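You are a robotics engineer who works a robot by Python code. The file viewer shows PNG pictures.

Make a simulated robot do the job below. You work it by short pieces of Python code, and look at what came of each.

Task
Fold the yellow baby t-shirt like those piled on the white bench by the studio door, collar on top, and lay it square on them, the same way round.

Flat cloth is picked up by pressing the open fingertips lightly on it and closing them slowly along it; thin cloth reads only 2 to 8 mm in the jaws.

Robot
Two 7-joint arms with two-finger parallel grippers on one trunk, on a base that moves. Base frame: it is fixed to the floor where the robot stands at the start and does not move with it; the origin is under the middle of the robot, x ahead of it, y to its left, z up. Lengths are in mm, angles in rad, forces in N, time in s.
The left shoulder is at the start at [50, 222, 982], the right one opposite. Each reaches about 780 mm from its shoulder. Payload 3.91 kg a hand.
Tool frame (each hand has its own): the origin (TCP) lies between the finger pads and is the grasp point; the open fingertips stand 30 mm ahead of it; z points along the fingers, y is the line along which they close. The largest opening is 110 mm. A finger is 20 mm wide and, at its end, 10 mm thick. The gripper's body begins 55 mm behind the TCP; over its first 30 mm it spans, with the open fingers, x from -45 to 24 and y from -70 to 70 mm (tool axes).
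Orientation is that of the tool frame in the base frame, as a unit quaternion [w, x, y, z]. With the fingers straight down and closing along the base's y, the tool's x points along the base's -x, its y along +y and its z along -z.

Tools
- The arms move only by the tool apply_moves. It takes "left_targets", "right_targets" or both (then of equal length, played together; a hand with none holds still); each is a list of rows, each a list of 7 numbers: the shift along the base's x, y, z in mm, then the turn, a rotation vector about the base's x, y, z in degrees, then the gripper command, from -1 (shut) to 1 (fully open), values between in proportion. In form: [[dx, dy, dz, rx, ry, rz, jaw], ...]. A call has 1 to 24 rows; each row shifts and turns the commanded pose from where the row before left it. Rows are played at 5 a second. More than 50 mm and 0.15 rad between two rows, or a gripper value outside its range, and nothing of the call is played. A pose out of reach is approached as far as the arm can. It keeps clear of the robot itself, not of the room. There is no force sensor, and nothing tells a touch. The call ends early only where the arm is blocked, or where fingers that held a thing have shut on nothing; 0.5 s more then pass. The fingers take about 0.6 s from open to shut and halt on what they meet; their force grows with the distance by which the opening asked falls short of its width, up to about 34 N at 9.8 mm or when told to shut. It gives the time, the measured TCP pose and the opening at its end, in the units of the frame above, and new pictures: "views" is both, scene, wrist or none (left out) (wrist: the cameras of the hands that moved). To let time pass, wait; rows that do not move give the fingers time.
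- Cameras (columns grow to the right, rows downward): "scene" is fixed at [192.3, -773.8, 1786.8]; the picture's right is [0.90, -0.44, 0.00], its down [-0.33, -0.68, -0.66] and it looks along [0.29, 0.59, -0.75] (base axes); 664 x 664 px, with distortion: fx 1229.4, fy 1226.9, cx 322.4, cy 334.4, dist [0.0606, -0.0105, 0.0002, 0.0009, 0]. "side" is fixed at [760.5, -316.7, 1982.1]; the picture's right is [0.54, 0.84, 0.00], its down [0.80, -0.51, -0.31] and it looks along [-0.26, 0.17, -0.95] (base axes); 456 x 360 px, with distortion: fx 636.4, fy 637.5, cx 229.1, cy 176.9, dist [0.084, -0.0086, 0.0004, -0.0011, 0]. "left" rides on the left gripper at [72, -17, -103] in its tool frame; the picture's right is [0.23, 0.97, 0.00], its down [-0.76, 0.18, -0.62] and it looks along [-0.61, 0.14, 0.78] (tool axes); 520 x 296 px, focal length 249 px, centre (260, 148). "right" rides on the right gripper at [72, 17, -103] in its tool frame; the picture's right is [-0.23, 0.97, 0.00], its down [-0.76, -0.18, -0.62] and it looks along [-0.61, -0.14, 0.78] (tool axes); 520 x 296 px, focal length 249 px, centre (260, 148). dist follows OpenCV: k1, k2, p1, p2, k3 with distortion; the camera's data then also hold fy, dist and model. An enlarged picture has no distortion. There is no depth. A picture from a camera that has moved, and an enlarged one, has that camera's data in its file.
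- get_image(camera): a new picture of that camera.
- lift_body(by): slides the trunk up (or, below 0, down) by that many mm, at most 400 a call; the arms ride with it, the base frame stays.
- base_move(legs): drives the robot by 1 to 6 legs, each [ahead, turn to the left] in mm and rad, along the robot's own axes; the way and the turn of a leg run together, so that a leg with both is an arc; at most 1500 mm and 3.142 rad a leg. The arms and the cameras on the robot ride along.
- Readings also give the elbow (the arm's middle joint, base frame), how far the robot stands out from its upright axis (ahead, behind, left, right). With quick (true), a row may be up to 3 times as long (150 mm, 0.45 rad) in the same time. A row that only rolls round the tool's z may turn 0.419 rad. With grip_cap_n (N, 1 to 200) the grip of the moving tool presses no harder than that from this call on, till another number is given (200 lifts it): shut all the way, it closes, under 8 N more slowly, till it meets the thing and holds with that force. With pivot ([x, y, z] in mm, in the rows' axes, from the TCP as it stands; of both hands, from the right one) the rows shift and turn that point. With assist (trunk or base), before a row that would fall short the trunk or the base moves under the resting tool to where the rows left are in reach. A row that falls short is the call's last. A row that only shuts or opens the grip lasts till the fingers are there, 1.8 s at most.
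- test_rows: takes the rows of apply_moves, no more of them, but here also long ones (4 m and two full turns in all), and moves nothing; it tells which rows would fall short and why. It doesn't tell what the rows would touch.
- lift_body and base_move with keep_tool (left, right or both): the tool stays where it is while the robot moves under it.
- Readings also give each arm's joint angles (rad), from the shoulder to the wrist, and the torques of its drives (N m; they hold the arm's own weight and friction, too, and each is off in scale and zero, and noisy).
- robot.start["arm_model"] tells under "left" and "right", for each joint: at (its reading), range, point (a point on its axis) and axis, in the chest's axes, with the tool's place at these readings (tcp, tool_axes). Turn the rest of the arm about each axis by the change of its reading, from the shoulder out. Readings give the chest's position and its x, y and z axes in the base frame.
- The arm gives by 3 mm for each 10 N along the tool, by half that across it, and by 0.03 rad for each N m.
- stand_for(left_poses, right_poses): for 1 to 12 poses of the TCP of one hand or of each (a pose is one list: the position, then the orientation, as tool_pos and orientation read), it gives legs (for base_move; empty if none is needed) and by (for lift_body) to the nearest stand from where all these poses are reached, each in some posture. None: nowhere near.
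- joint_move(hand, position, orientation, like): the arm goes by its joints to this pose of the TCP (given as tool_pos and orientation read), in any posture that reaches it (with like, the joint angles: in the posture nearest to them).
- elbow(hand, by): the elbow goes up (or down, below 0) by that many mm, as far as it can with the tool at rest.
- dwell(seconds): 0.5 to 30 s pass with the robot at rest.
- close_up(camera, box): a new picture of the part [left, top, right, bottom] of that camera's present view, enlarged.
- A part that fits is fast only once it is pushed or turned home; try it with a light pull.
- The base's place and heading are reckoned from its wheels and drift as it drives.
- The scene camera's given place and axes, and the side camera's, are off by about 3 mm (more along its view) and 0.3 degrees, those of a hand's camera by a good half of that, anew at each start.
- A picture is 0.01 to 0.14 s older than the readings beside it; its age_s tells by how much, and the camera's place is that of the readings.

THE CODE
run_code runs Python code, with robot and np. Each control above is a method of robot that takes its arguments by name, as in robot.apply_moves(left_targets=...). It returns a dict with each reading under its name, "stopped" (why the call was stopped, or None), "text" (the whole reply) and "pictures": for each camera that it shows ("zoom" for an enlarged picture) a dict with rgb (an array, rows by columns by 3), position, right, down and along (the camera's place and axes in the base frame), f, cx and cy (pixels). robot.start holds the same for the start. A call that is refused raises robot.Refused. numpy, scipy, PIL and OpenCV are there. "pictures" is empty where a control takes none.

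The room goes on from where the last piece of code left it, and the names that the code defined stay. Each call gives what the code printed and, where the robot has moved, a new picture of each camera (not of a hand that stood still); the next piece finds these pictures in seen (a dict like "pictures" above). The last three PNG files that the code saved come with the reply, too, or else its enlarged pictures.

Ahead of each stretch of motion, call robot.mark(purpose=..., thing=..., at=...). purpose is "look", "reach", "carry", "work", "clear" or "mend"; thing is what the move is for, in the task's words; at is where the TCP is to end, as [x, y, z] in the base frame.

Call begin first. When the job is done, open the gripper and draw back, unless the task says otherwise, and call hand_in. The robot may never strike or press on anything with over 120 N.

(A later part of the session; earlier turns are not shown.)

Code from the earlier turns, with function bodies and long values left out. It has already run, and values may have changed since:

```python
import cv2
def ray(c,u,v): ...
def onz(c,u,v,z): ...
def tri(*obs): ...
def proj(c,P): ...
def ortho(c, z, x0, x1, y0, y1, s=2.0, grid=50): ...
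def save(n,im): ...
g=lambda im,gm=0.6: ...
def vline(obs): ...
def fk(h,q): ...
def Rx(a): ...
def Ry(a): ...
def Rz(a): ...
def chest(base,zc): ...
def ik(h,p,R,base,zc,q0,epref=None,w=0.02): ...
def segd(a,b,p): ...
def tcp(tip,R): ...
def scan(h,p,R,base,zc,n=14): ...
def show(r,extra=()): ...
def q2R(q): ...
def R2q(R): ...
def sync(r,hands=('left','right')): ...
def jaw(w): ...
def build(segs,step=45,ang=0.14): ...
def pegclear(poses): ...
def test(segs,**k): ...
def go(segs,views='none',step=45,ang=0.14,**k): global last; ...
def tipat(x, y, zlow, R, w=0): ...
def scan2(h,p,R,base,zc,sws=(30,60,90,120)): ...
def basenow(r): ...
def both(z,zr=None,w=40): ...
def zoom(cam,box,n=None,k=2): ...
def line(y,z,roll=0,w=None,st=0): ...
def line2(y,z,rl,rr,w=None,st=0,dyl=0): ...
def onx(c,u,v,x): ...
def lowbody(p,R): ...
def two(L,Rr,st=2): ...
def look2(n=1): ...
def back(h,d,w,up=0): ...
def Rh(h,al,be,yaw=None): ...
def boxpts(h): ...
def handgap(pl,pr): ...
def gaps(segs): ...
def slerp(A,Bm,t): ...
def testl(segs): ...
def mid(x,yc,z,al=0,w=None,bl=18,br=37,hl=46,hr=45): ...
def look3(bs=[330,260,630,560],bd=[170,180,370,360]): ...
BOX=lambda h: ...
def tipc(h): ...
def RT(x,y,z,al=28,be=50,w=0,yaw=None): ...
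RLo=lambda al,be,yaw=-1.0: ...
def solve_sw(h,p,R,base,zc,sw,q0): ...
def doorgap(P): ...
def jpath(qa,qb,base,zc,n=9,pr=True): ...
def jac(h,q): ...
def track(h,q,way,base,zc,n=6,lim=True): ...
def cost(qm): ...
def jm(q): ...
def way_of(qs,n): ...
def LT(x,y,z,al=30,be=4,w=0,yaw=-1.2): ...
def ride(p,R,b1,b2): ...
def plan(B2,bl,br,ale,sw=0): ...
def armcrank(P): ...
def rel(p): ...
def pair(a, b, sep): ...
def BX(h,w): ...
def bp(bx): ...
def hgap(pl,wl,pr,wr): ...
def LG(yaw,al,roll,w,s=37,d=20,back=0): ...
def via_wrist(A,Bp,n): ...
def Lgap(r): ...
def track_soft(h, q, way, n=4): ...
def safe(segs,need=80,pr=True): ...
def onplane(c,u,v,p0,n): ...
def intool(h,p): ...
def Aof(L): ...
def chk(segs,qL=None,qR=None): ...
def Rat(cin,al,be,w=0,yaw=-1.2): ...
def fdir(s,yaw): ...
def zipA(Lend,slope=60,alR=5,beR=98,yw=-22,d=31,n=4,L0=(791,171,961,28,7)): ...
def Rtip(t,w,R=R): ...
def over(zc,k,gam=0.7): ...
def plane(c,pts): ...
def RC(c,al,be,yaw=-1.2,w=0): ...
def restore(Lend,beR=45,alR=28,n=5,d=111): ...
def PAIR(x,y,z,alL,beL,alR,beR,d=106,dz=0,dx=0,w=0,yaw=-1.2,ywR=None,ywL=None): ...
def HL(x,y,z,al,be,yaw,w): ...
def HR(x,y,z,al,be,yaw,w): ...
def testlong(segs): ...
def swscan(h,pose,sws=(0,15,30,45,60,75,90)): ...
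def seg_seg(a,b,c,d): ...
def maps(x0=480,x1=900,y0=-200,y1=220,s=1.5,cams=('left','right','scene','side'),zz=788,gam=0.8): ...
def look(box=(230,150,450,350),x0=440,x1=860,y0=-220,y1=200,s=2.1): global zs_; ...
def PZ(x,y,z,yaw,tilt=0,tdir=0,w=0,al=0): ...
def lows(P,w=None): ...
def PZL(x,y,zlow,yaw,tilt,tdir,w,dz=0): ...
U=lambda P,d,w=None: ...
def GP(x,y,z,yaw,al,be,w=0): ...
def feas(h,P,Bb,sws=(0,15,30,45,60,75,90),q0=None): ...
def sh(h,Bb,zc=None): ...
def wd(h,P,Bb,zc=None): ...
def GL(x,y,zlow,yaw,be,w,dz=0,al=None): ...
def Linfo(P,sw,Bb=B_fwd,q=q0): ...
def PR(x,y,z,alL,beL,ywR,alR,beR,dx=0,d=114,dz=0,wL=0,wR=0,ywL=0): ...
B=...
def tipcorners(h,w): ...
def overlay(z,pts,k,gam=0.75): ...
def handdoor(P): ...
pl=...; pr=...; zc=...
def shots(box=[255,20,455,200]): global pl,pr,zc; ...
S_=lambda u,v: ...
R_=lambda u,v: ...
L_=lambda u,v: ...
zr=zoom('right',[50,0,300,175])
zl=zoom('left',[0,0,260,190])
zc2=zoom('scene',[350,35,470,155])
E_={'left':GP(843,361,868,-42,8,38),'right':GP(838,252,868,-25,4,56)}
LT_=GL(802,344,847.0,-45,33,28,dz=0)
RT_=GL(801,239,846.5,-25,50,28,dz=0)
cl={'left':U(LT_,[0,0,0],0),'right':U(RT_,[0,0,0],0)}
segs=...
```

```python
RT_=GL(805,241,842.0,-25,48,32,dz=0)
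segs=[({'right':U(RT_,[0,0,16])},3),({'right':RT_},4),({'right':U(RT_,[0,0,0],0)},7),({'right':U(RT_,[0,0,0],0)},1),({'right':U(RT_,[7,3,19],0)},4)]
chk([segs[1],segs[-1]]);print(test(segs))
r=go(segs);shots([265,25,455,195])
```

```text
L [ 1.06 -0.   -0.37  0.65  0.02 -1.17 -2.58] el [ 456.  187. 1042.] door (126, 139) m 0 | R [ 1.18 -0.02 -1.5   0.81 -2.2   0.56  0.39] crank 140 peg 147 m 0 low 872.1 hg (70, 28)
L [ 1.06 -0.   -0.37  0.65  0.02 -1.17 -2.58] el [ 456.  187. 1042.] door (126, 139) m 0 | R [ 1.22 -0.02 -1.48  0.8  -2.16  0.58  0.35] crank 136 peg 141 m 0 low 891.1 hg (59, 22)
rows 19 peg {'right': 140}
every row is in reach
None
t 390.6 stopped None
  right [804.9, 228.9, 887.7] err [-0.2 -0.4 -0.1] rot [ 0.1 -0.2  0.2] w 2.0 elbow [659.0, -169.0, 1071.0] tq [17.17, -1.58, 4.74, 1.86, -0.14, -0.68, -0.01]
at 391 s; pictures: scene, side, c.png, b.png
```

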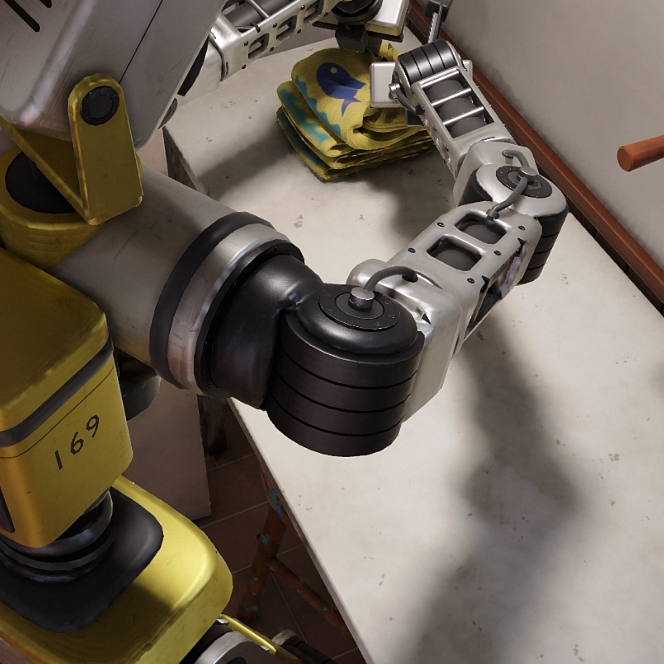

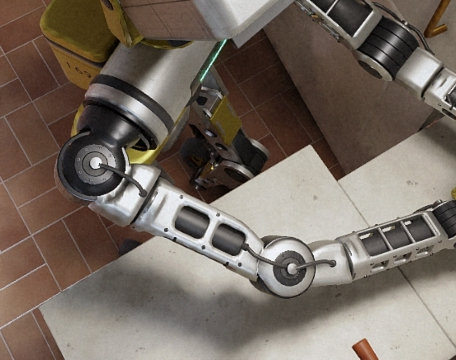

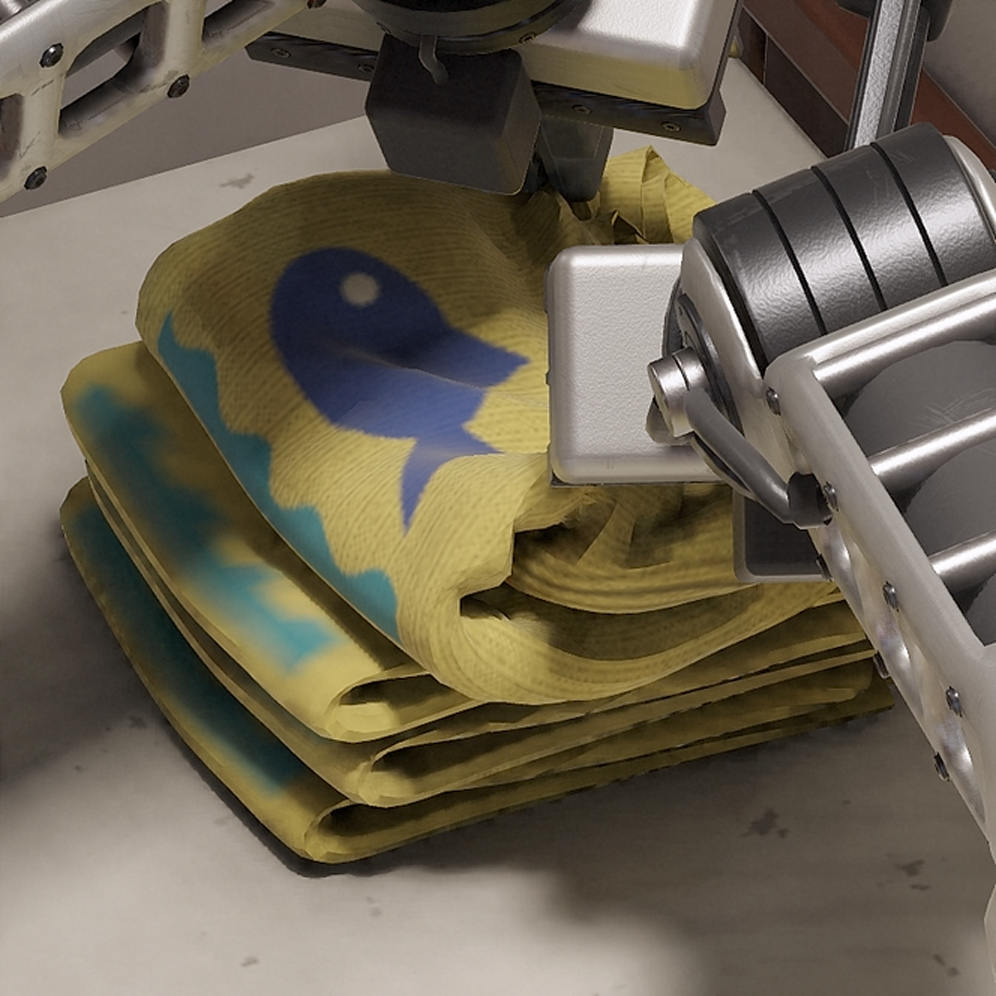

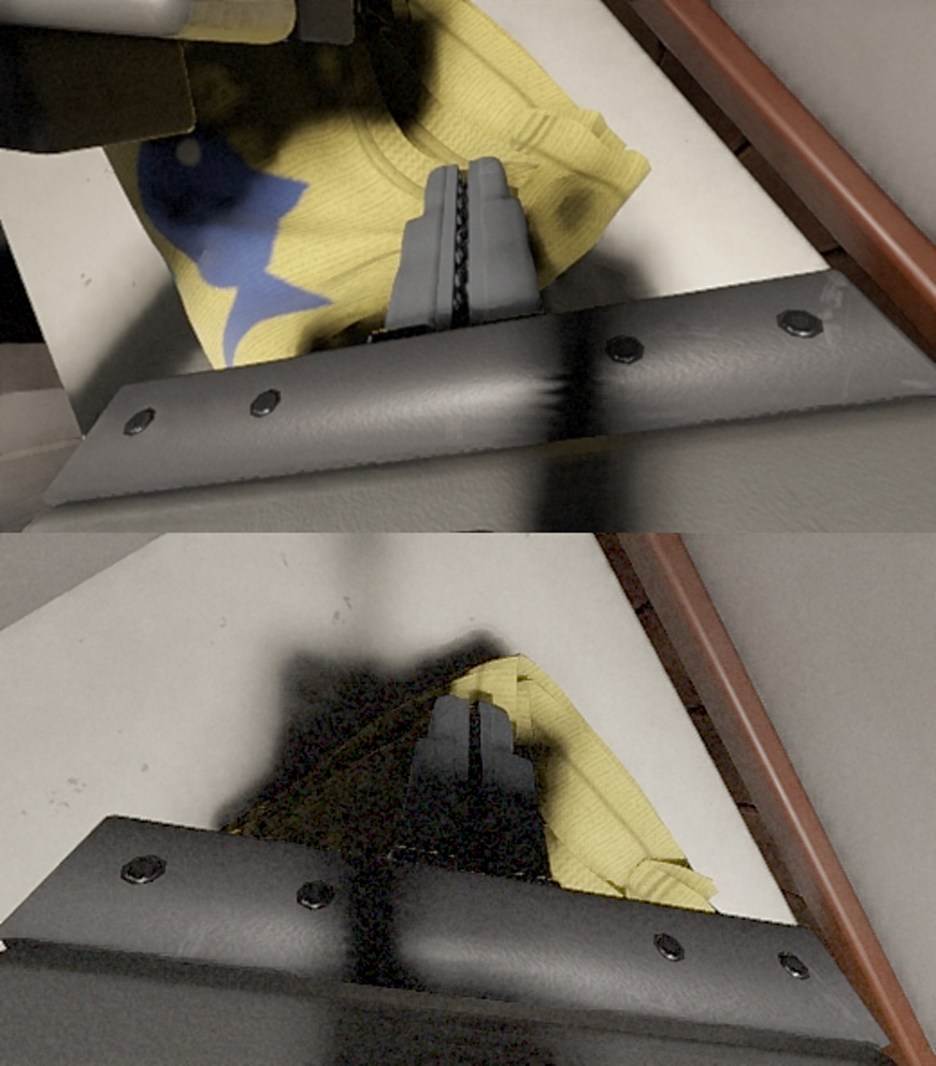

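```python
print(tipc('left'),tipc('right'))
E1={'left':GP(831,361,860,-43,3,36),'right':GP(829,258,857,-25,1,52)}
E2={'left':GP(838,355,859,-43,5,37,22),'right':GP(839,254,856,-25,2,52,22)}
E3={'left':GP(848,352,860,-40,8,37,26),'right':GP(850,251,856,-25,4,52,26)}
E4={'left':GP(842,350,900,-36,12,35,26),'right':GP(846,240,896,-24,5,52,26)}
E5={'left':GP(770,325,962,-8,26,24,44),'right':GP(815,160,950,-18,6,48,40)}
segs=[(E1,4),(E2,4),(E3,2),(E4,3),(E5,7)]
chk(segs);print([lows(s['left']) for s,_ in segs[:3]])
if safe(segs,need=100):
    r=go(segs);shots([265,25,455,195])
    save('a.png',np.hstack([g(ortho(zc,865,660,890,190,410,s=3,grid=20),0.7),g(ortho(pr,860,660,890,190,410,s=3,grid=20),0.7)]))
```

```text
[817.33726681 353.33726681 866.9       ] [814.54508132 249.45794451 867.7       ]
L [ 1.09 -0.02 -0.37  0.54  0.01 -1.04 -2.51] el [ 461.  184. 1050.] door (130, 139) m 0 | R [ 1.19 -0.08 -1.47  0.66 -2.14  0.45  0.27] crank 145 peg 149 m 0 low 872.6 hg (60, 27)
L [ 1.08 -0.03 -0.36  0.54  0.01 -1.   -2.49] el [ 461.  182. 1048.] door (132, 143) m 0 | R [ 1.19 -0.08 -1.47  0.62 -2.1   0.44  0.21] crank 143 peg 144 m 0 low 870.4 hg (52, 24)
L [ 1.14 -0.06 -0.35  0.41 -0.   -0.93 -2.42] el [ 471.  177. 1065.] door (140, 149) m 0 | R [ 1.19 -0.09 -1.47  0.57 -2.08  0.43  0.15] crank 143 peg 141 m 0 low 867.9 hg (53, 27)
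L [ 1.09 -0.03 -0.31  0.65  0.02 -1.12 -2.38] el [ 463.  184. 1053.] door (130, 141) m 0 | R [ 1.26  0.04 -1.49  0.84 -2.2   0.54  0.32] crank 118 peg 117 m 0 low 906.6 hg (64, 39)
L [ 0.88 -0.01 -0.18  1.3  -0.05 -1.59 -1.96] el [431. 177. 998.] door (129, 141) m 0 | R [ 1.34  0.39 -1.48  1.41 -2.16  0.76  0.38] crank 94 peg 62 m 0 low 965.9 hg (131, 97)
[[[820.4, 360.9, 854.3], [826.2, 355.5, 854.7]], [[819.6, 362.3, 851.9], [841.5, 341.9, 854.6]], [[828.0, 359.4, 851.7], [853.8, 337.7, 856.4]]]
door [(130, 139), (132, 143), (140, 149), (130, 141), (129, 141)] j6 [-1.04, -1.0, -0.93, -1.12, -1.59] miss 0 every row is in reach peg {'left': 300, 'right': 62}
t 395.3 stopped None
  left [756.4, 314.4, 986.9] err [-0.  -0.2  0.3] rot [-0.1 -0.4  0.1] w 44.5 elbow [432.0, 173.0, 997.0] tq [9.52, 0.17, 0.31, 4.41, -0.02, 0.51, -0.12]
  right [806.5, 138.4, 970.0] err [ 0.4 -1.   0. ] rot [ 0.   0.  -0.1] w 40.5 elbow [713.0, -278.0, 1107.0] tq [15.75, -1.27, 6.88, 0.86, -0.21, -0.77, -0.05]
at 395 s; pictures: scene, right, left, side, c.png, b.png, a.png
```

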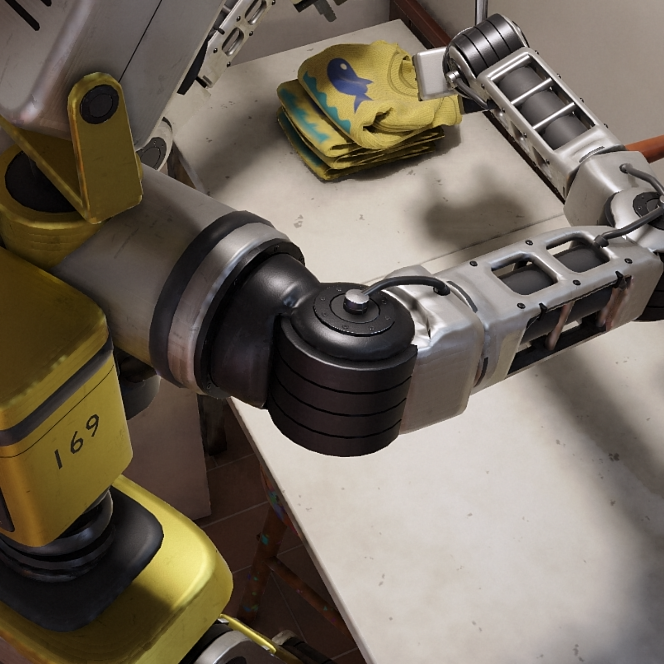

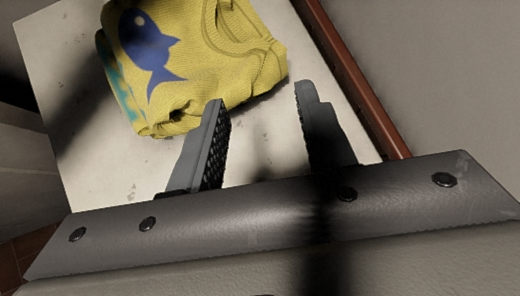

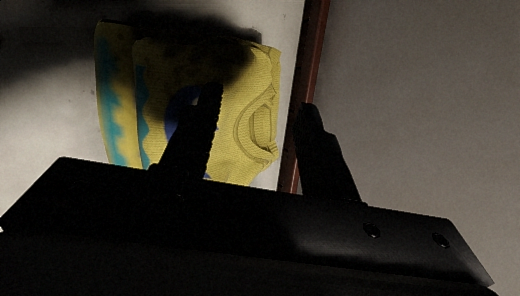

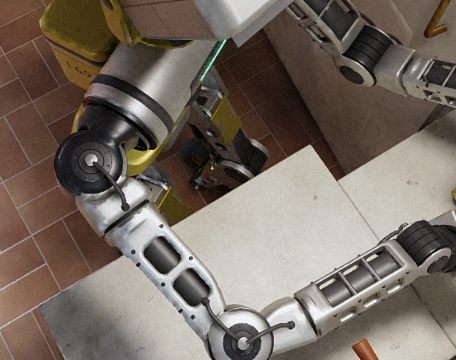

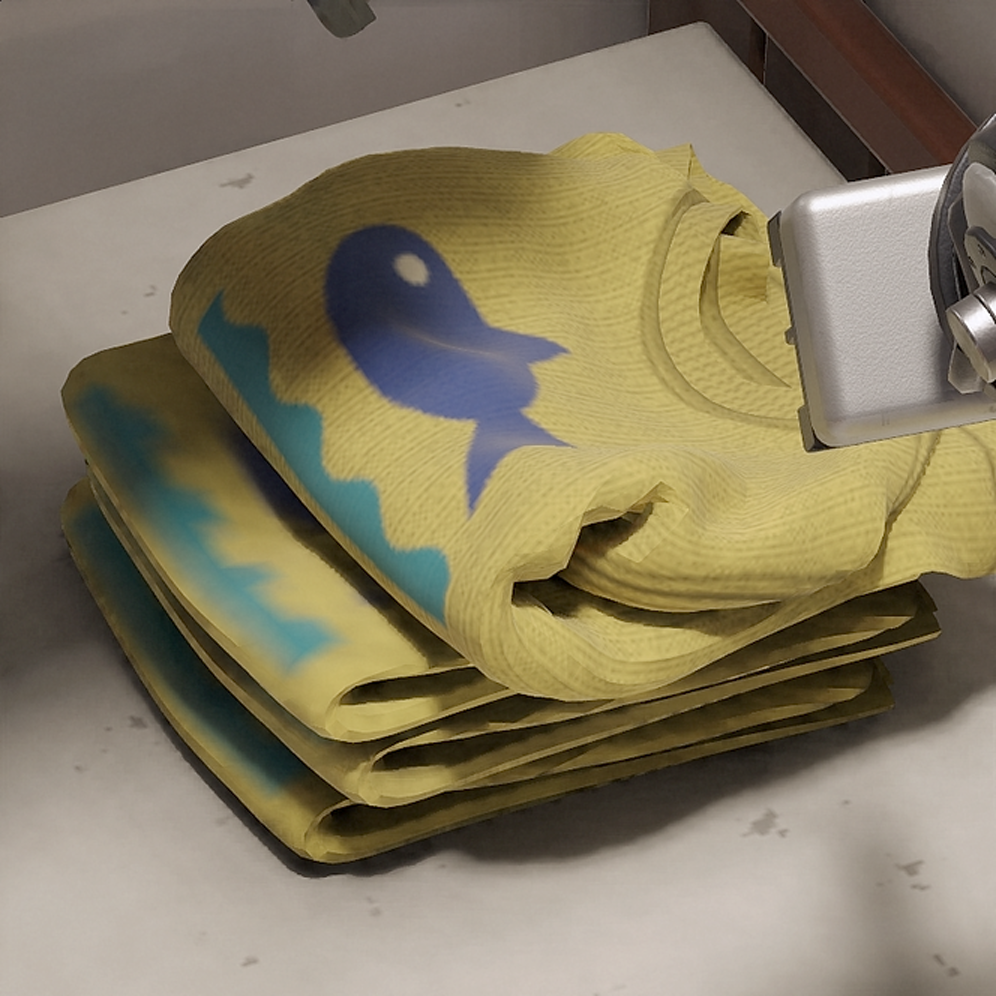

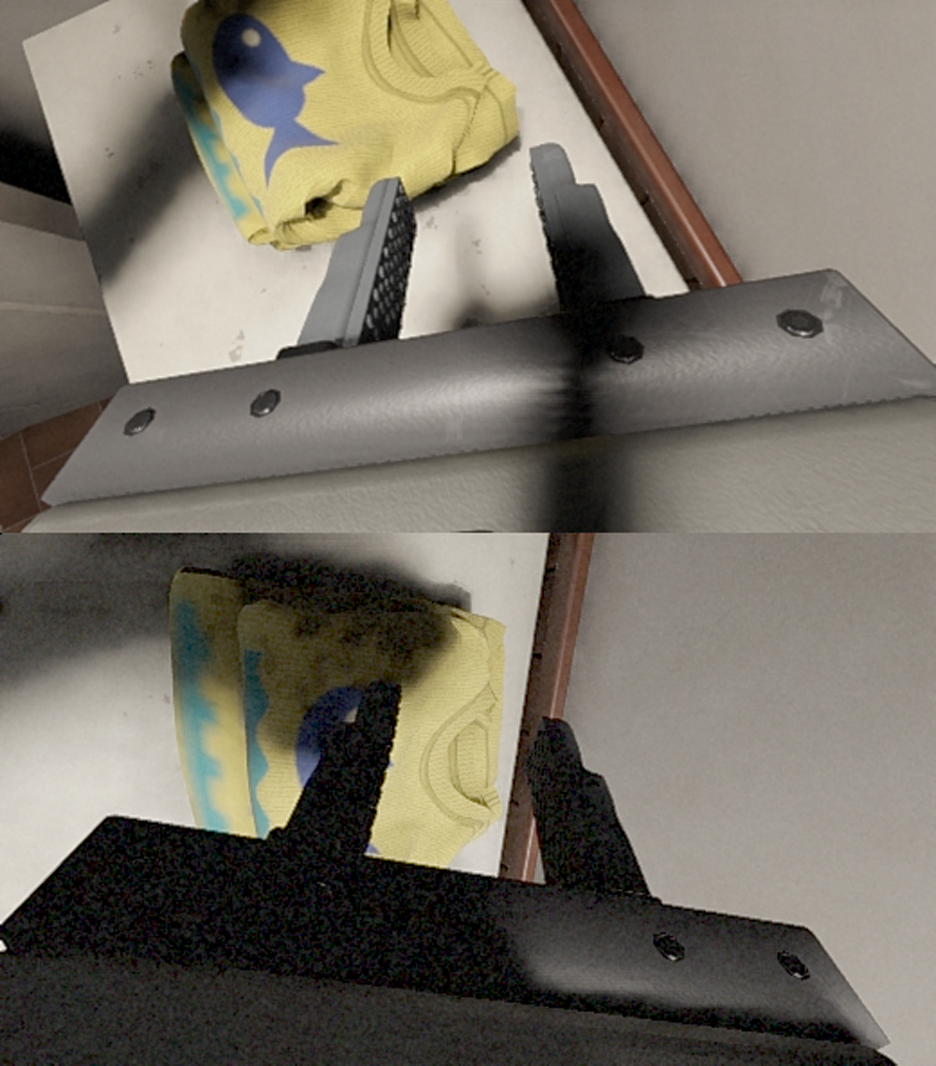

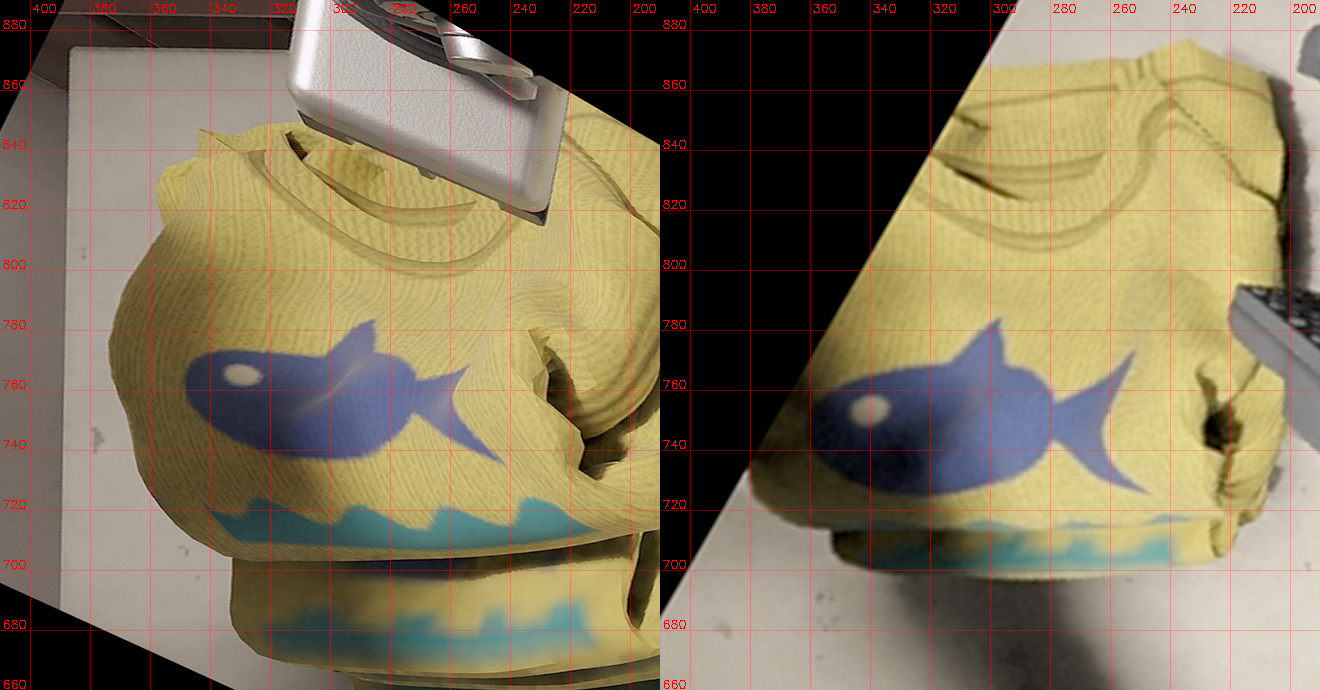

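```python
zl=zoom('left',[70,0,330,190]);save('a.png',cv2.resize(g(zl['rgb'],0.45),None,fx=2,fy=2,interpolation=cv2.INTER_CUBIC))
print('eye',tri(S_(410,269),R_(251,37)),'tail low',tri(S_(471,518),R_(268,186)),'fin',tri(S_(572,352),R_(323,72)))
print('teal L top',tri(S_(222,290),L_(261,652)))
def boxd(W,b):
    b=np.array(b);return np.linalg.norm(np.maximum(0,np.maximum(b[:,0]-W,W-b[:,1])),axis=1).min()
def clr(P,h='left'):
    parts=bp(BX(h,max(P[2],5)));W=[P[0]+p@P[1].T for p in parts]
    pile=((674,862),(226,376),(770,843));pk=((716,875),(205,367),(843,885))
    return 'pile tips %.0f base %.0f body %.0f | packet base %.0f body %.0f | lowest %.0f'%(min(boxd(w,pile) for w in W[:2]),min(boxd(w,pile) for w in W[2:4]),min(boxd(w,pile) for w in W[4:]),min(boxd(w,pk) for w in W[2:4]),min(boxd(w,pk) for w in W[4:]),min(w[:,2].min() for w in W[4:]))
for al,be in[(50,35),(58,35),(58,45),(65,40),(65,50)]:
    P=GP(728,318,868,0,al,be,42);zl_=min(o[2] for o in lows(P));P=U(P,[0,0,845-zl_]);Q=U(P,[-22,14,14],0)
    print(al,be,(P[0]+30*P[1][:,2]).round(),clr(P),'door',handdoor(P)[0],handdoor(Q)[0]);chk([({'left':P},1),({'left':Q},1)])
```

```text
eye (array([758. , 319.4, 876.9]), [2.9, 2.9]) tail low (array([731.7, 238.3, 870.8]), [2.7, 2.7]) fin (array([784.6, 289.8, 864. ]), [3.0, 3.0])
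teal L top (array([720.3, 340. , 866.2]), [0.6, 0.6])
50 35 [728. 318. 870.] pile tips 0 base 6 body 33 | packet base 9 body 25 | lowest 852 door 59 34
L [ 0.34 -0.03 -0.19  1.6  -0.41 -1.03 -1.53] el [326. 112. 899.] door (160, 172) m 0 | R [ 1.33  0.39 -1.47  1.41 -2.16  0.77  0.37] crank 93 peg 62 m 0 low 965.9 hg (119, 80)
L [ 0.31  0.02 -0.16  1.7  -0.34 -1.08 -1.58] el [312. 121. 895.] door (143, 153) m 0 | R [ 1.33  0.39 -1.47  1.41 -2.16  0.77  0.37] crank 93 peg 62 m 0 low 965.9 hg (153, 100)
58 35 [728. 318. 872.] pile tips 0 base 3 body 26 | packet base 9 body 27 | lowest 841 door 52 28
L [ 0.28 -0.05 -0.14  1.62 -0.43 -0.85 -1.48] el [313.  98. 892.] door (160, 168) m 0 | R [ 1.33  0.39 -1.47  1.41 -2.16  0.77  0.37] crank 93 peg 62 m 0 low 965.9 hg (126, 94)
L [ 0.25  0.   -0.12  1.72 -0.35 -0.91 -1.52] el [297. 109. 889.] door (141, 150) m 0 | R [ 1.33  0.39 -1.47  1.41 -2.16  0.77  0.37] crank 93 peg 62 m 0 low 965.9 hg (158, 113)
58 45 [728. 318. 873.] pile tips 0 base 2 body 14 | packet base 6 body 12 | lowest 835 door 73 49
L [ 0.3  -0.08 -0.23  1.54 -0.76 -0.9  -1.2 ] el [322.  92. 895.] door (185, 201) m 0 | R [ 1.33  0.39 -1.47  1.41 -2.16  0.77  0.37] crank 93 peg 62 m 0 low 965.9 hg (113, 71)
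L [ 0.26 -0.03 -0.21  1.65 -0.68 -0.93 -1.27] el [307. 101. 890.] door (169, 183) m 0 | R [ 1.33  0.39 -1.47  1.41 -2.16  0.77  0.37] crank 93 peg 62 m 0 low 965.9 hg (147, 92)
65 40 [728. 318. 874.] pile tips 0 base 0 body 13 | packet base 6 body 20 | lowest 830 door 59 35
L [ 0.24 -0.09 -0.15  1.59 -0.66 -0.72 -1.24] el [307.  84. 889.] door (174, 183) m 0 | R [ 1.33  0.39 -1.47  1.41 -2.16  0.77  0.37] crank 93 peg 62 m 0 low 965.9 hg (125, 94)
L [ 0.2  -0.03 -0.14  1.69 -0.56 -0.77 -1.3 ] el [290.  96. 885.] door (154, 165) m 0 | R [ 1.33  0.39 -1.47  1.41 -2.16  0.77  0.37] crank 93 peg 62 m 0 low 965.9 hg (157, 113)
65 50 [728. 318. 874.] pile tips 0 base 0 body 3 | packet base 2 body 6 | lowest 825 door 82 59
L [ 0.29 -0.09 -0.26  1.48 -0.99 -0.85 -0.91] el [320.  88. 894.] door (195, 214) m 0 | R [ 1.33  0.39 -1.47  1.41 -2.16  0.77  0.37] crank 93 peg 62 m 0 low 965.9 hg (113, 69)
L [ 0.24 -0.04 -0.24  1.6  -0.9  -0.87 -1.  ] el [304.  95. 889.] door (179, 196) m 0 | R [ 1.33  0.39 -1.47  1.41 -2.16  0.77  0.37] crank 93 peg 62 m 0 low 965.9 hg (145, 90)
at 395 s; pictures: a.png
```

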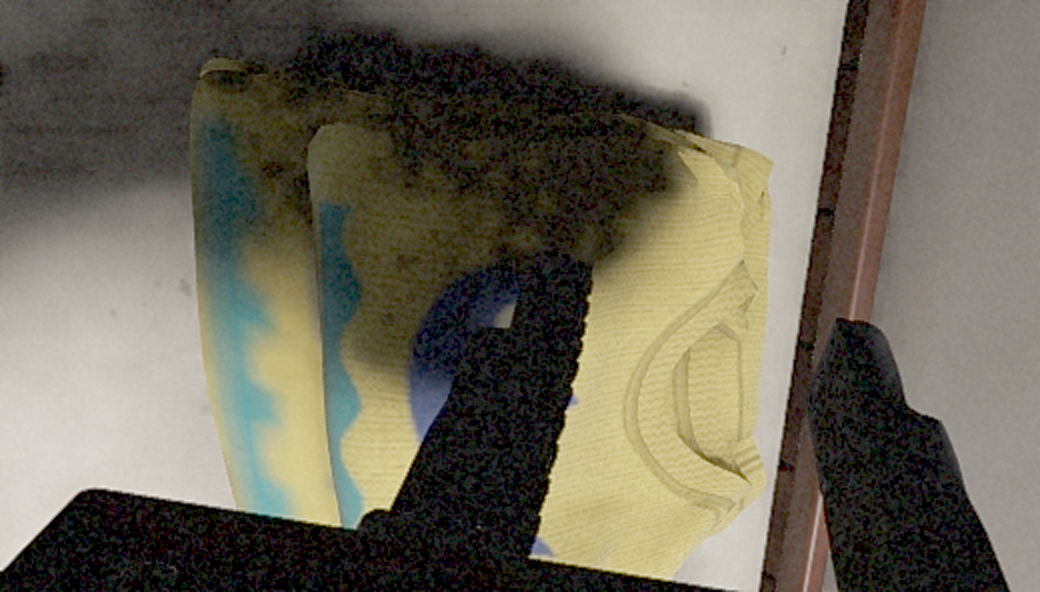

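```python
robot.mark(purpose='mend',thing='folded yellow t-shirt, drawn square on the pile',at=[690,310,888])
al,be=56,42;a_=np.array([np.cos(np.radians(al)),0,np.sin(np.radians(al))])
P=GP(731,316,868,0,al,be,38);P=U(P,[0,0,844.5-min(o[2] for o in lows(P))])
C=U(P,5.5*a_,0);Q=U(C,[-16,9,4])
print((P[0]+30*P[1][:,2]).round(),clr(P),clr(Q))
segs=[({'left':GP(728,316,925,0,44,36,40)},5),({'left':U(P,[-16,-2,12])},5),({'left':P},3),({'left':C},7),({'left':C},1),({'left':Q},4)]
chk([segs[0],segs[1],segs[2],segs[-1]]);print([handdoor(s['left'])[0] for s,_ in segs])
if safe(segs[:-1],need=100) and min(handdoor(s['left'])[0] for s,_ in segs)>35:
    r=go(segs[:-1]);r=go(segs[-1:]);Lgap(r);shots([255,25,455,195])
```

```text
[731. 316. 870.] pile tips 0 base 2 body 16 | packet base 3 body 12 | lowest 837 pile tips 21 base 25 body 31 | packet base 4 body 28 | lowest 846
L [ 0.47 -0.03 -0.23  1.67 -0.39 -1.3  -1.61] el [356. 129. 917.] door (161, 179) m 0 | R [ 1.33  0.39 -1.47  1.41 -2.16  0.77  0.37] crank 93 peg 62 m 0 low 965.9 hg (116, 61)
L [ 0.28 -0.03 -0.25  1.65 -0.62 -0.98 -1.3 ] el [310. 103. 892.] door (175, 193) m 0 | R [ 1.33  0.39 -1.47  1.41 -2.16  0.77  0.37] crank 93 peg 62 m 0 low 965.9 hg (122, 80)
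L [ 0.32 -0.04 -0.25  1.55 -0.65 -0.93 -1.26] el [322. 104. 896.] door (177, 195) m 0 | R [ 1.33  0.39 -1.47  1.41 -2.16  0.77  0.37] crank 93 peg 62 m 0 low 965.9 hg (113, 72)
L [ 0.3  -0.01 -0.24  1.62 -0.6  -0.95 -1.3 ] el [312. 110. 894.] door (167, 183) m 0 | R [ 1.33  0.39 -1.47  1.41 -2.16  0.77  0.37] crank 93 peg 62 m 0 low 965.9 hg (137, 85)
[69, 63, 72, 74, 74, 56]
door [(161, 179), (175, 193), (177, 195), (178, 196), (178, 196)] j6 [-1.3, -0.98, -0.93, -0.94, -0.94] miss 0 every row is in reach peg {'left': 283}
t 410.9 stopped None
  left [714.9, 296.0, 888.0] err [-0.7  0.1  0.7] rot [ 0.1 -0.1  0.2] w 4.5 elbow [326.0, 103.0, 898.0] tq [6.25, -1.52, -0.06, 5.52, -0.35, 0.76, -0.01]
t 412.0 stopped None
  left [699.0, 304.5, 891.9] err [-0.6 -0.4  0.6] rot [-0.1 -0.1  0.2] w 4.5 elbow [313.0, 108.0, 894.0] tq [6.24, -0.2, -0.05, 5.43, -0.23, 0.71, -0.11]
  L [0.293, -0.019, -0.232, 1.62, -0.611, -0.951, -1.302] door (168, 184)
at 412 s; pictures: scene, left, side, c.png, b.png
```

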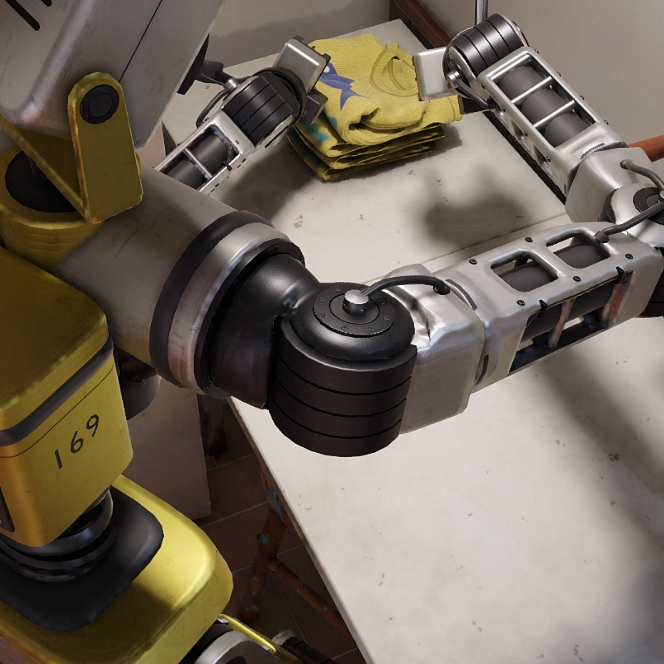

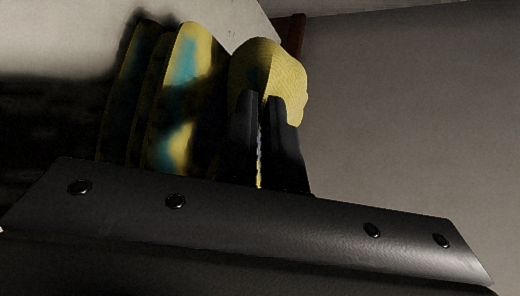

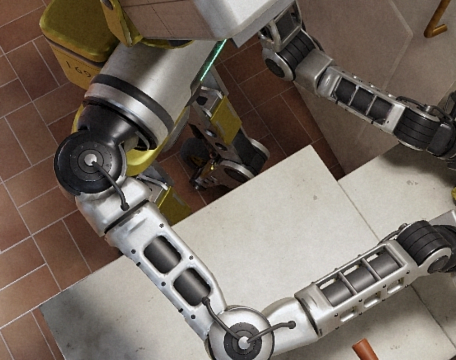

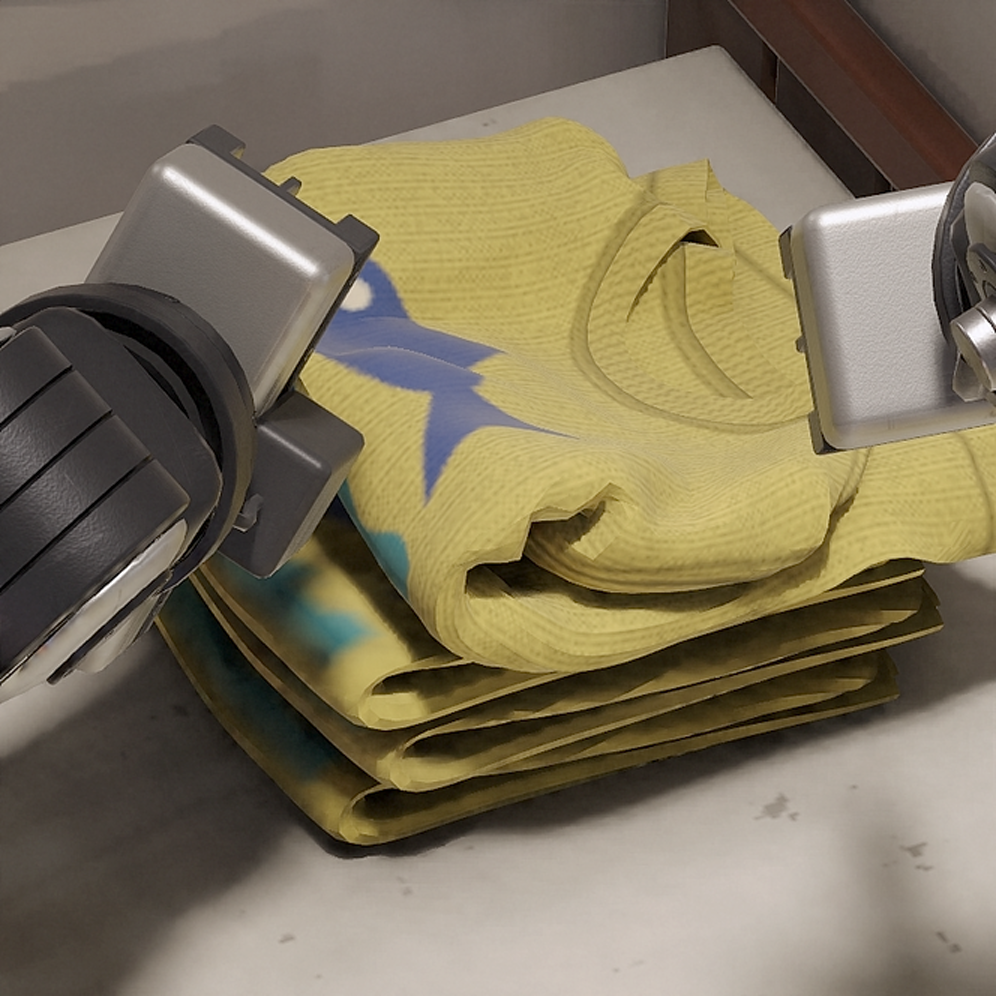

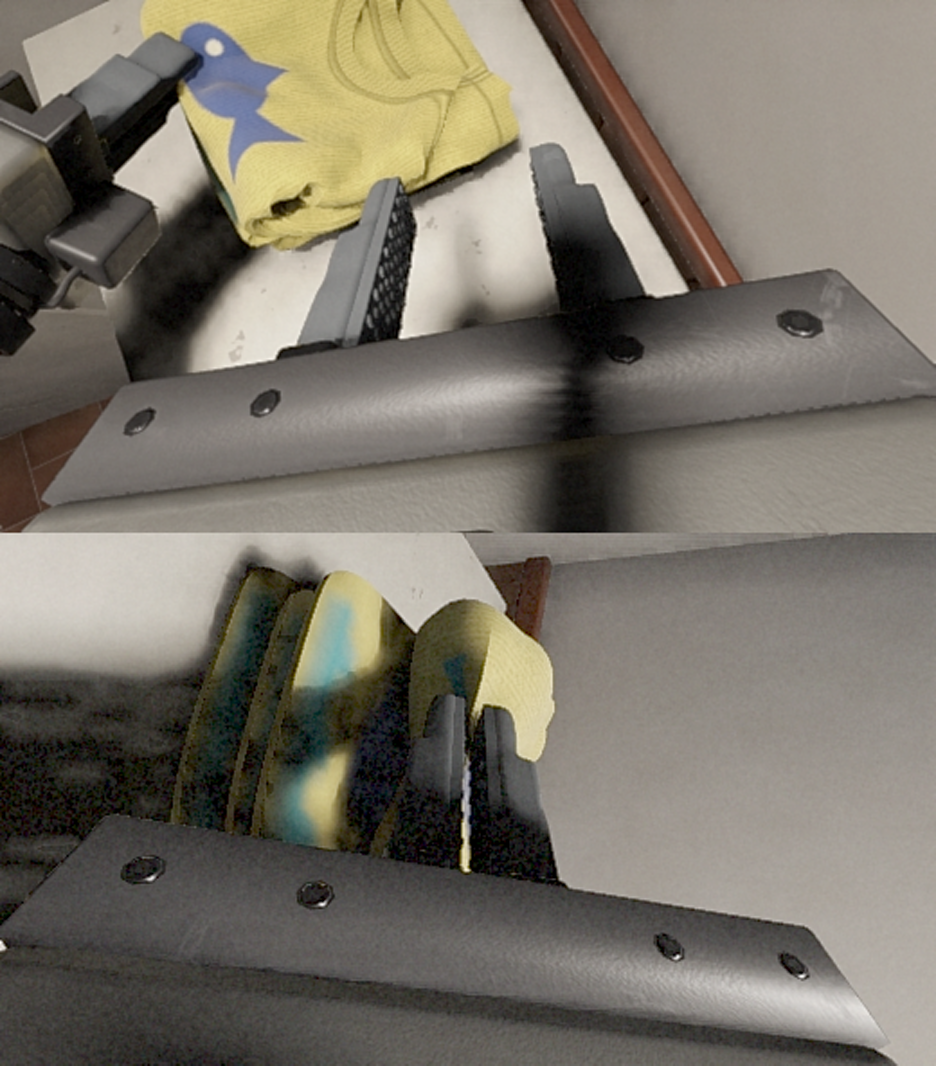

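```python
t=tipc('left');print(t)
Q2=GP(t[0]-20,t[1]+8,t[2]+8,0,54,47,0)
print(handdoor(Q2),clr(Q2))
pr0=pr
if safe([({'left':Q2},5)],need=100) and handdoor(Q2)[0]>35:
    r=go([({'left':Q2},5)]);Lgap(r);shots([255,25,455,195])
    save('a.png',np.hstack([g(ortho(pr0,850,660,890,190,410,s=3,grid=20),0.7),g(ortho(pr,850,660,890,190,410,s=3,grid=20),0.7)]))
```

```text
[718.07556097 325.         878.85970665]
(51, array([558., 309., 945.])) pile tips 29 base 32 body 39 | packet base 23 body 40 | lowest 853
door [(171, 187)] j6 [-1.02] miss 0 every row is in reach peg {'left': 294}
t 413.6 stopped None
  left [680.7, 311.1, 899.6] err [-0.8  0.   0.7] rot [-0.3 -0.2 -0.1] w 4.5 elbow [308.0, 104.0, 892.0] tq [6.32, -0.34, -0.14, 4.93, -0.25, 0.74, -0.14]
  L [0.272, -0.024, -0.23, 1.665, -0.693, -1.018, -1.3] door (170, 186)
at 415 s; pictures: scene, left, side, c.png, b.png, a.png
```

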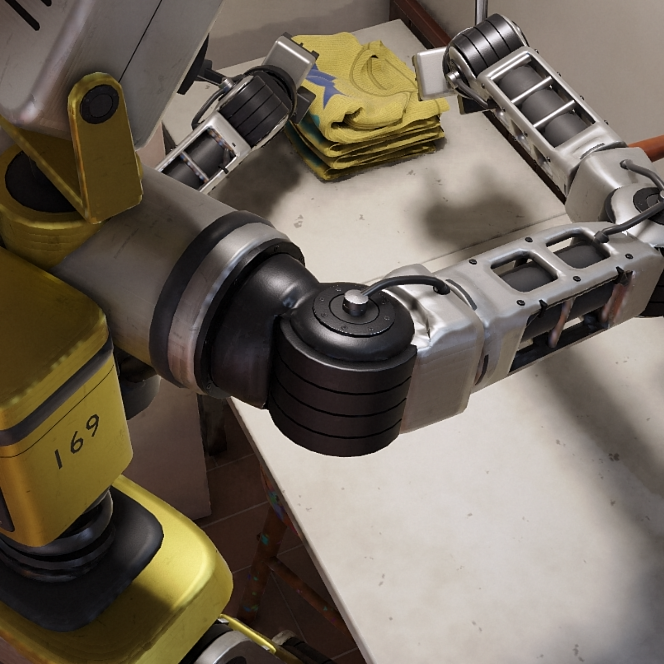

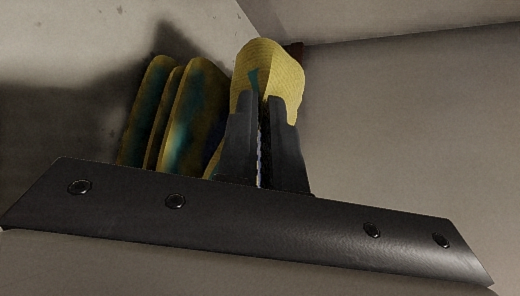

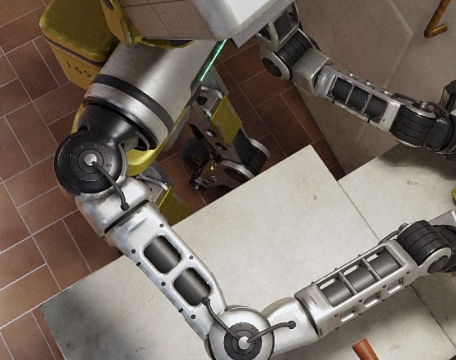

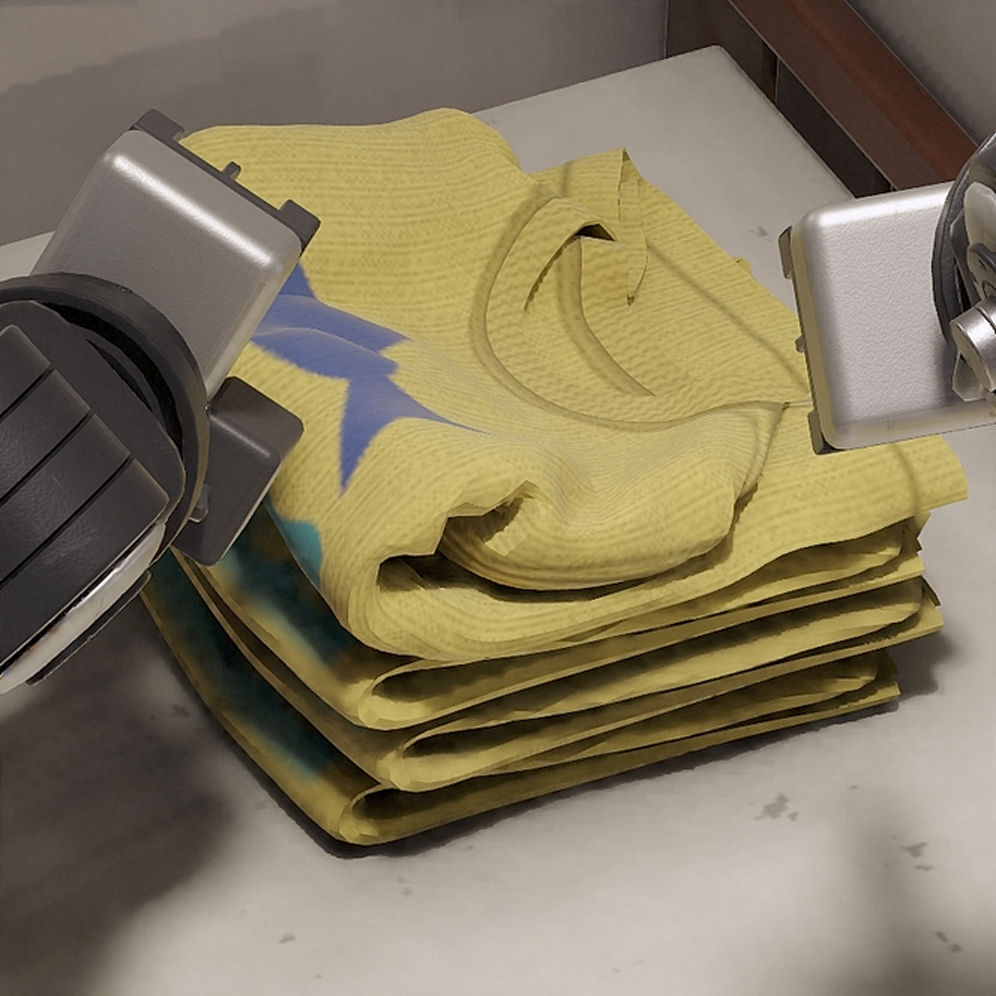

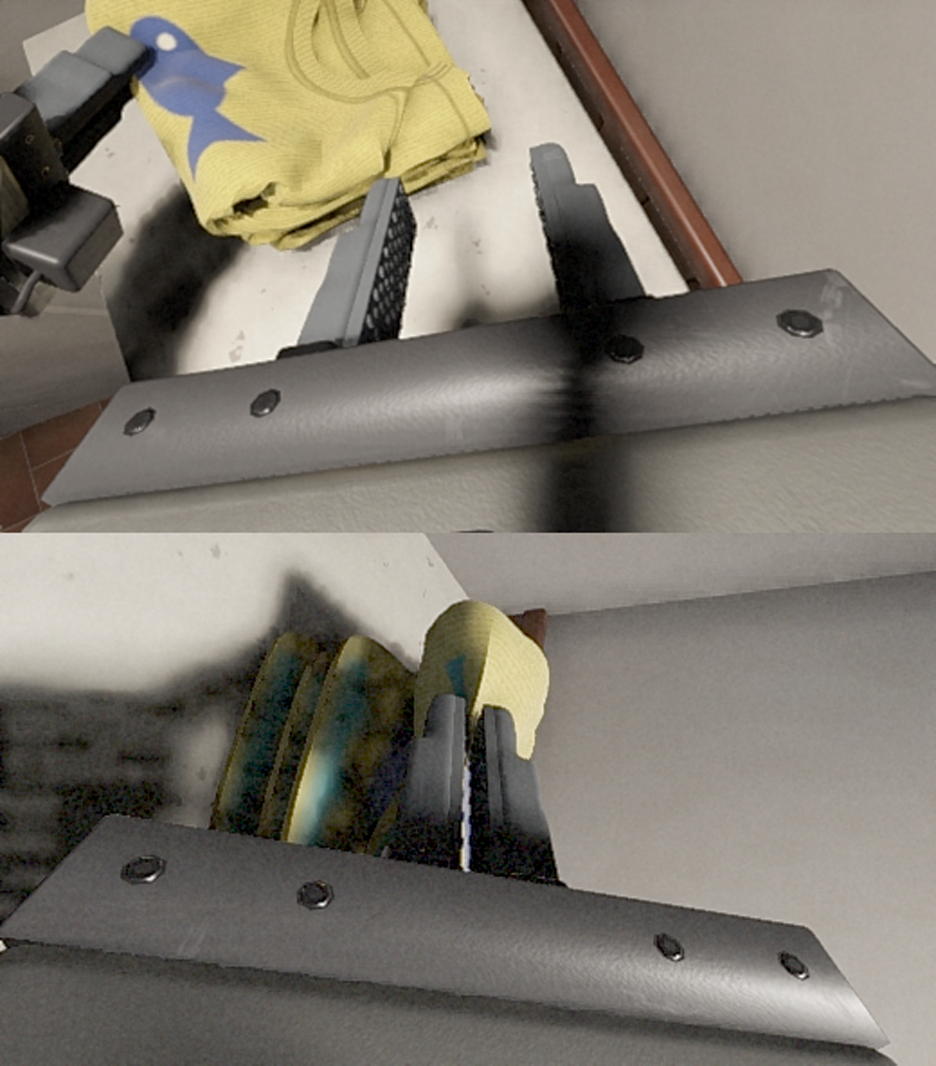

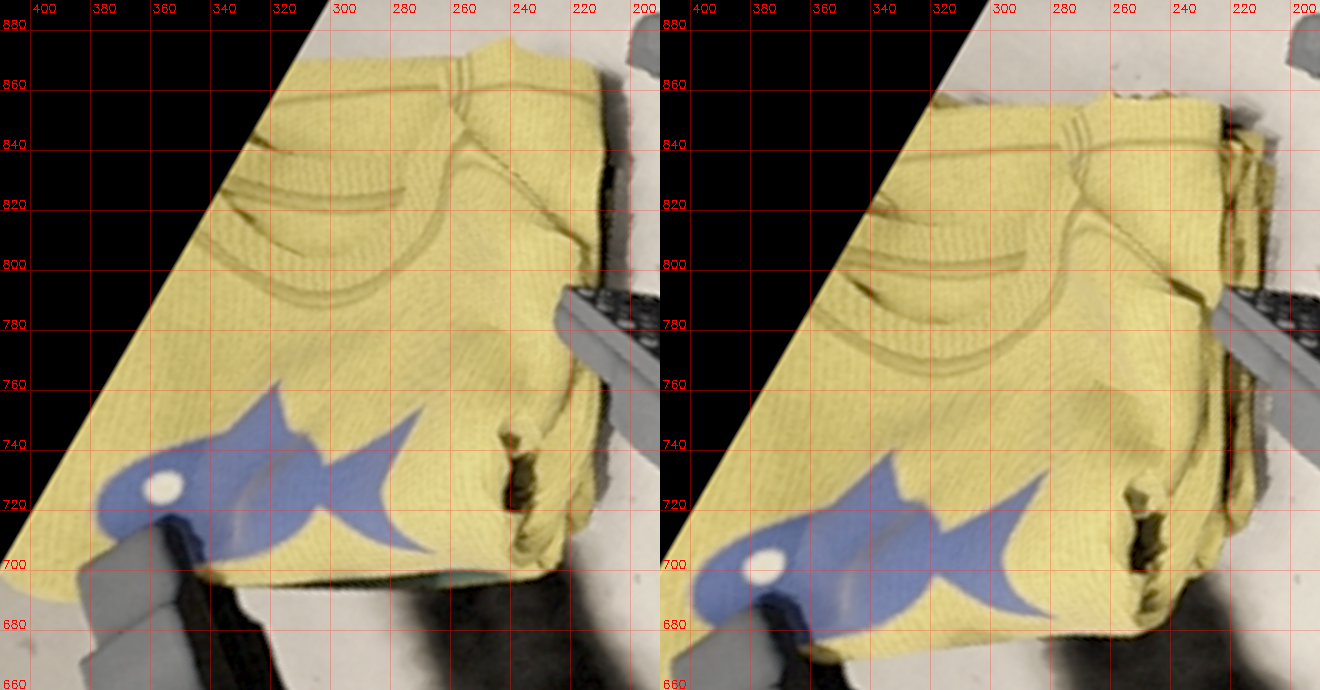

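```python
print('hem L',onz(zc,625/1.5,148/1.5,852).round(),'hem R',tri(S_(967,497),R_(489,128)))
t=tipc('left')
D1=GP(t[0]+2,t[1]-3,871,0,54,46,0);D2=U(D1,[0,0,1],36);D3=U(D2,-18*D2[1][:,2]+np.array([0,0,8]),40)
D4=GP(705,312,925,0,42,40,36);D5=GP(765,335,945,-25,18,36,30)
segs=[({'left':D1},3),({'left':D2},4),({'left':D3},3),({'left':D4},3),({'left':D5},5)]
print([handdoor(s['left'])[0] for s,_ in segs],clr(D2),clr(D3),lows(D2));chk(segs)
if safe(segs,need=100) and min(handdoor(s['left'])[0] for s,_ in segs)>35:
    r=go(segs);Lgap(r);shots([255,25,455,195])
    save('a.png',np.hstack([g(ortho(pl,860,660,890,190,410,s=3,grid=20),0.5),g(ortho(pr,860,660,890,190,410,s=3,grid=20),0.7)]))
```

```text
hem L [840. 373. 852.] hem R (array([857.7, 228.3, 837.3]), [0.9, 0.9])
[52, 52, 60, 65, 106] pile tips 1 base 5 body 25 | packet base 13 body 31 | lowest 839 pile tips 15 base 22 body 44 | packet base 31 body 49 | lowest 854 [[690.0, 323.7, 847.2], [715.9, 323.7, 882.8]]
L [ 0.26 -0.02 -0.24  1.63 -0.7  -0.98 -1.27] el [305. 103. 890.] door (171, 188) m 0 | R [ 1.35  0.39 -1.49  1.41 -2.16  0.76  0.38] crank 94 peg 62 m 0 low 965.9 hg (149, 92)
L [ 0.26 -0.02 -0.24  1.63 -0.7  -0.98 -1.28] el [305. 103. 890.] door (171, 188) m 0 | R [ 1.35  0.39 -1.49  1.41 -2.16  0.76  0.38] crank 94 peg 62 m 0 low 965.9 hg (139, 91)
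L [ 0.23 -0.03 -0.25  1.72 -0.7  -1.04 -1.31] el [299.  96. 887.] door (180, 199) m 0 | R [ 1.35  0.39 -1.49  1.41 -2.16  0.76  0.38] crank 94 peg 62 m 0 low 965.9 hg (136, 88)
L [ 0.42 -0.05 -0.24  1.74 -0.5  -1.35 -1.62] el [347. 114. 909.] door (174, 192) m 0 | R [ 1.35  0.39 -1.49  1.41 -2.16  0.76  0.38] crank 94 peg 62 m 0 low 965.9 hg (121, 61)
L [ 0.8   0.04 -0.24  1.36 -0.08 -1.5  -2.21] el [412. 181. 979.] door (123, 140) m 0 | R [ 1.35  0.39 -1.49  1.41 -2.16  0.76  0.38] crank 94 peg 62 m 0 low 965.9 hg (121, 83)
door [(171, 188), (171, 188), (180, 199), (174, 192), (123, 140)] j6 [-0.98, -0.98, -1.04, -1.35, -1.5] miss 0 every row is in reach peg {'left': 283}
t 419.6 stopped None
  left [750.3, 321.9, 969.1] err [-0.5 -0.3  1. ] rot [-0.2  0.1  0.1] w 31.5 elbow [413.0, 180.0, 980.0] tq [9.1, 0.74, 0.75, 4.09, -0.08, 0.66, -0.02]
  L [0.803, 0.037, -0.241, 1.358, -0.082, -1.508, -2.208] door (123, 140)
at 420 s; pictures: scene, left, side, c.png, b.png, a.png
```

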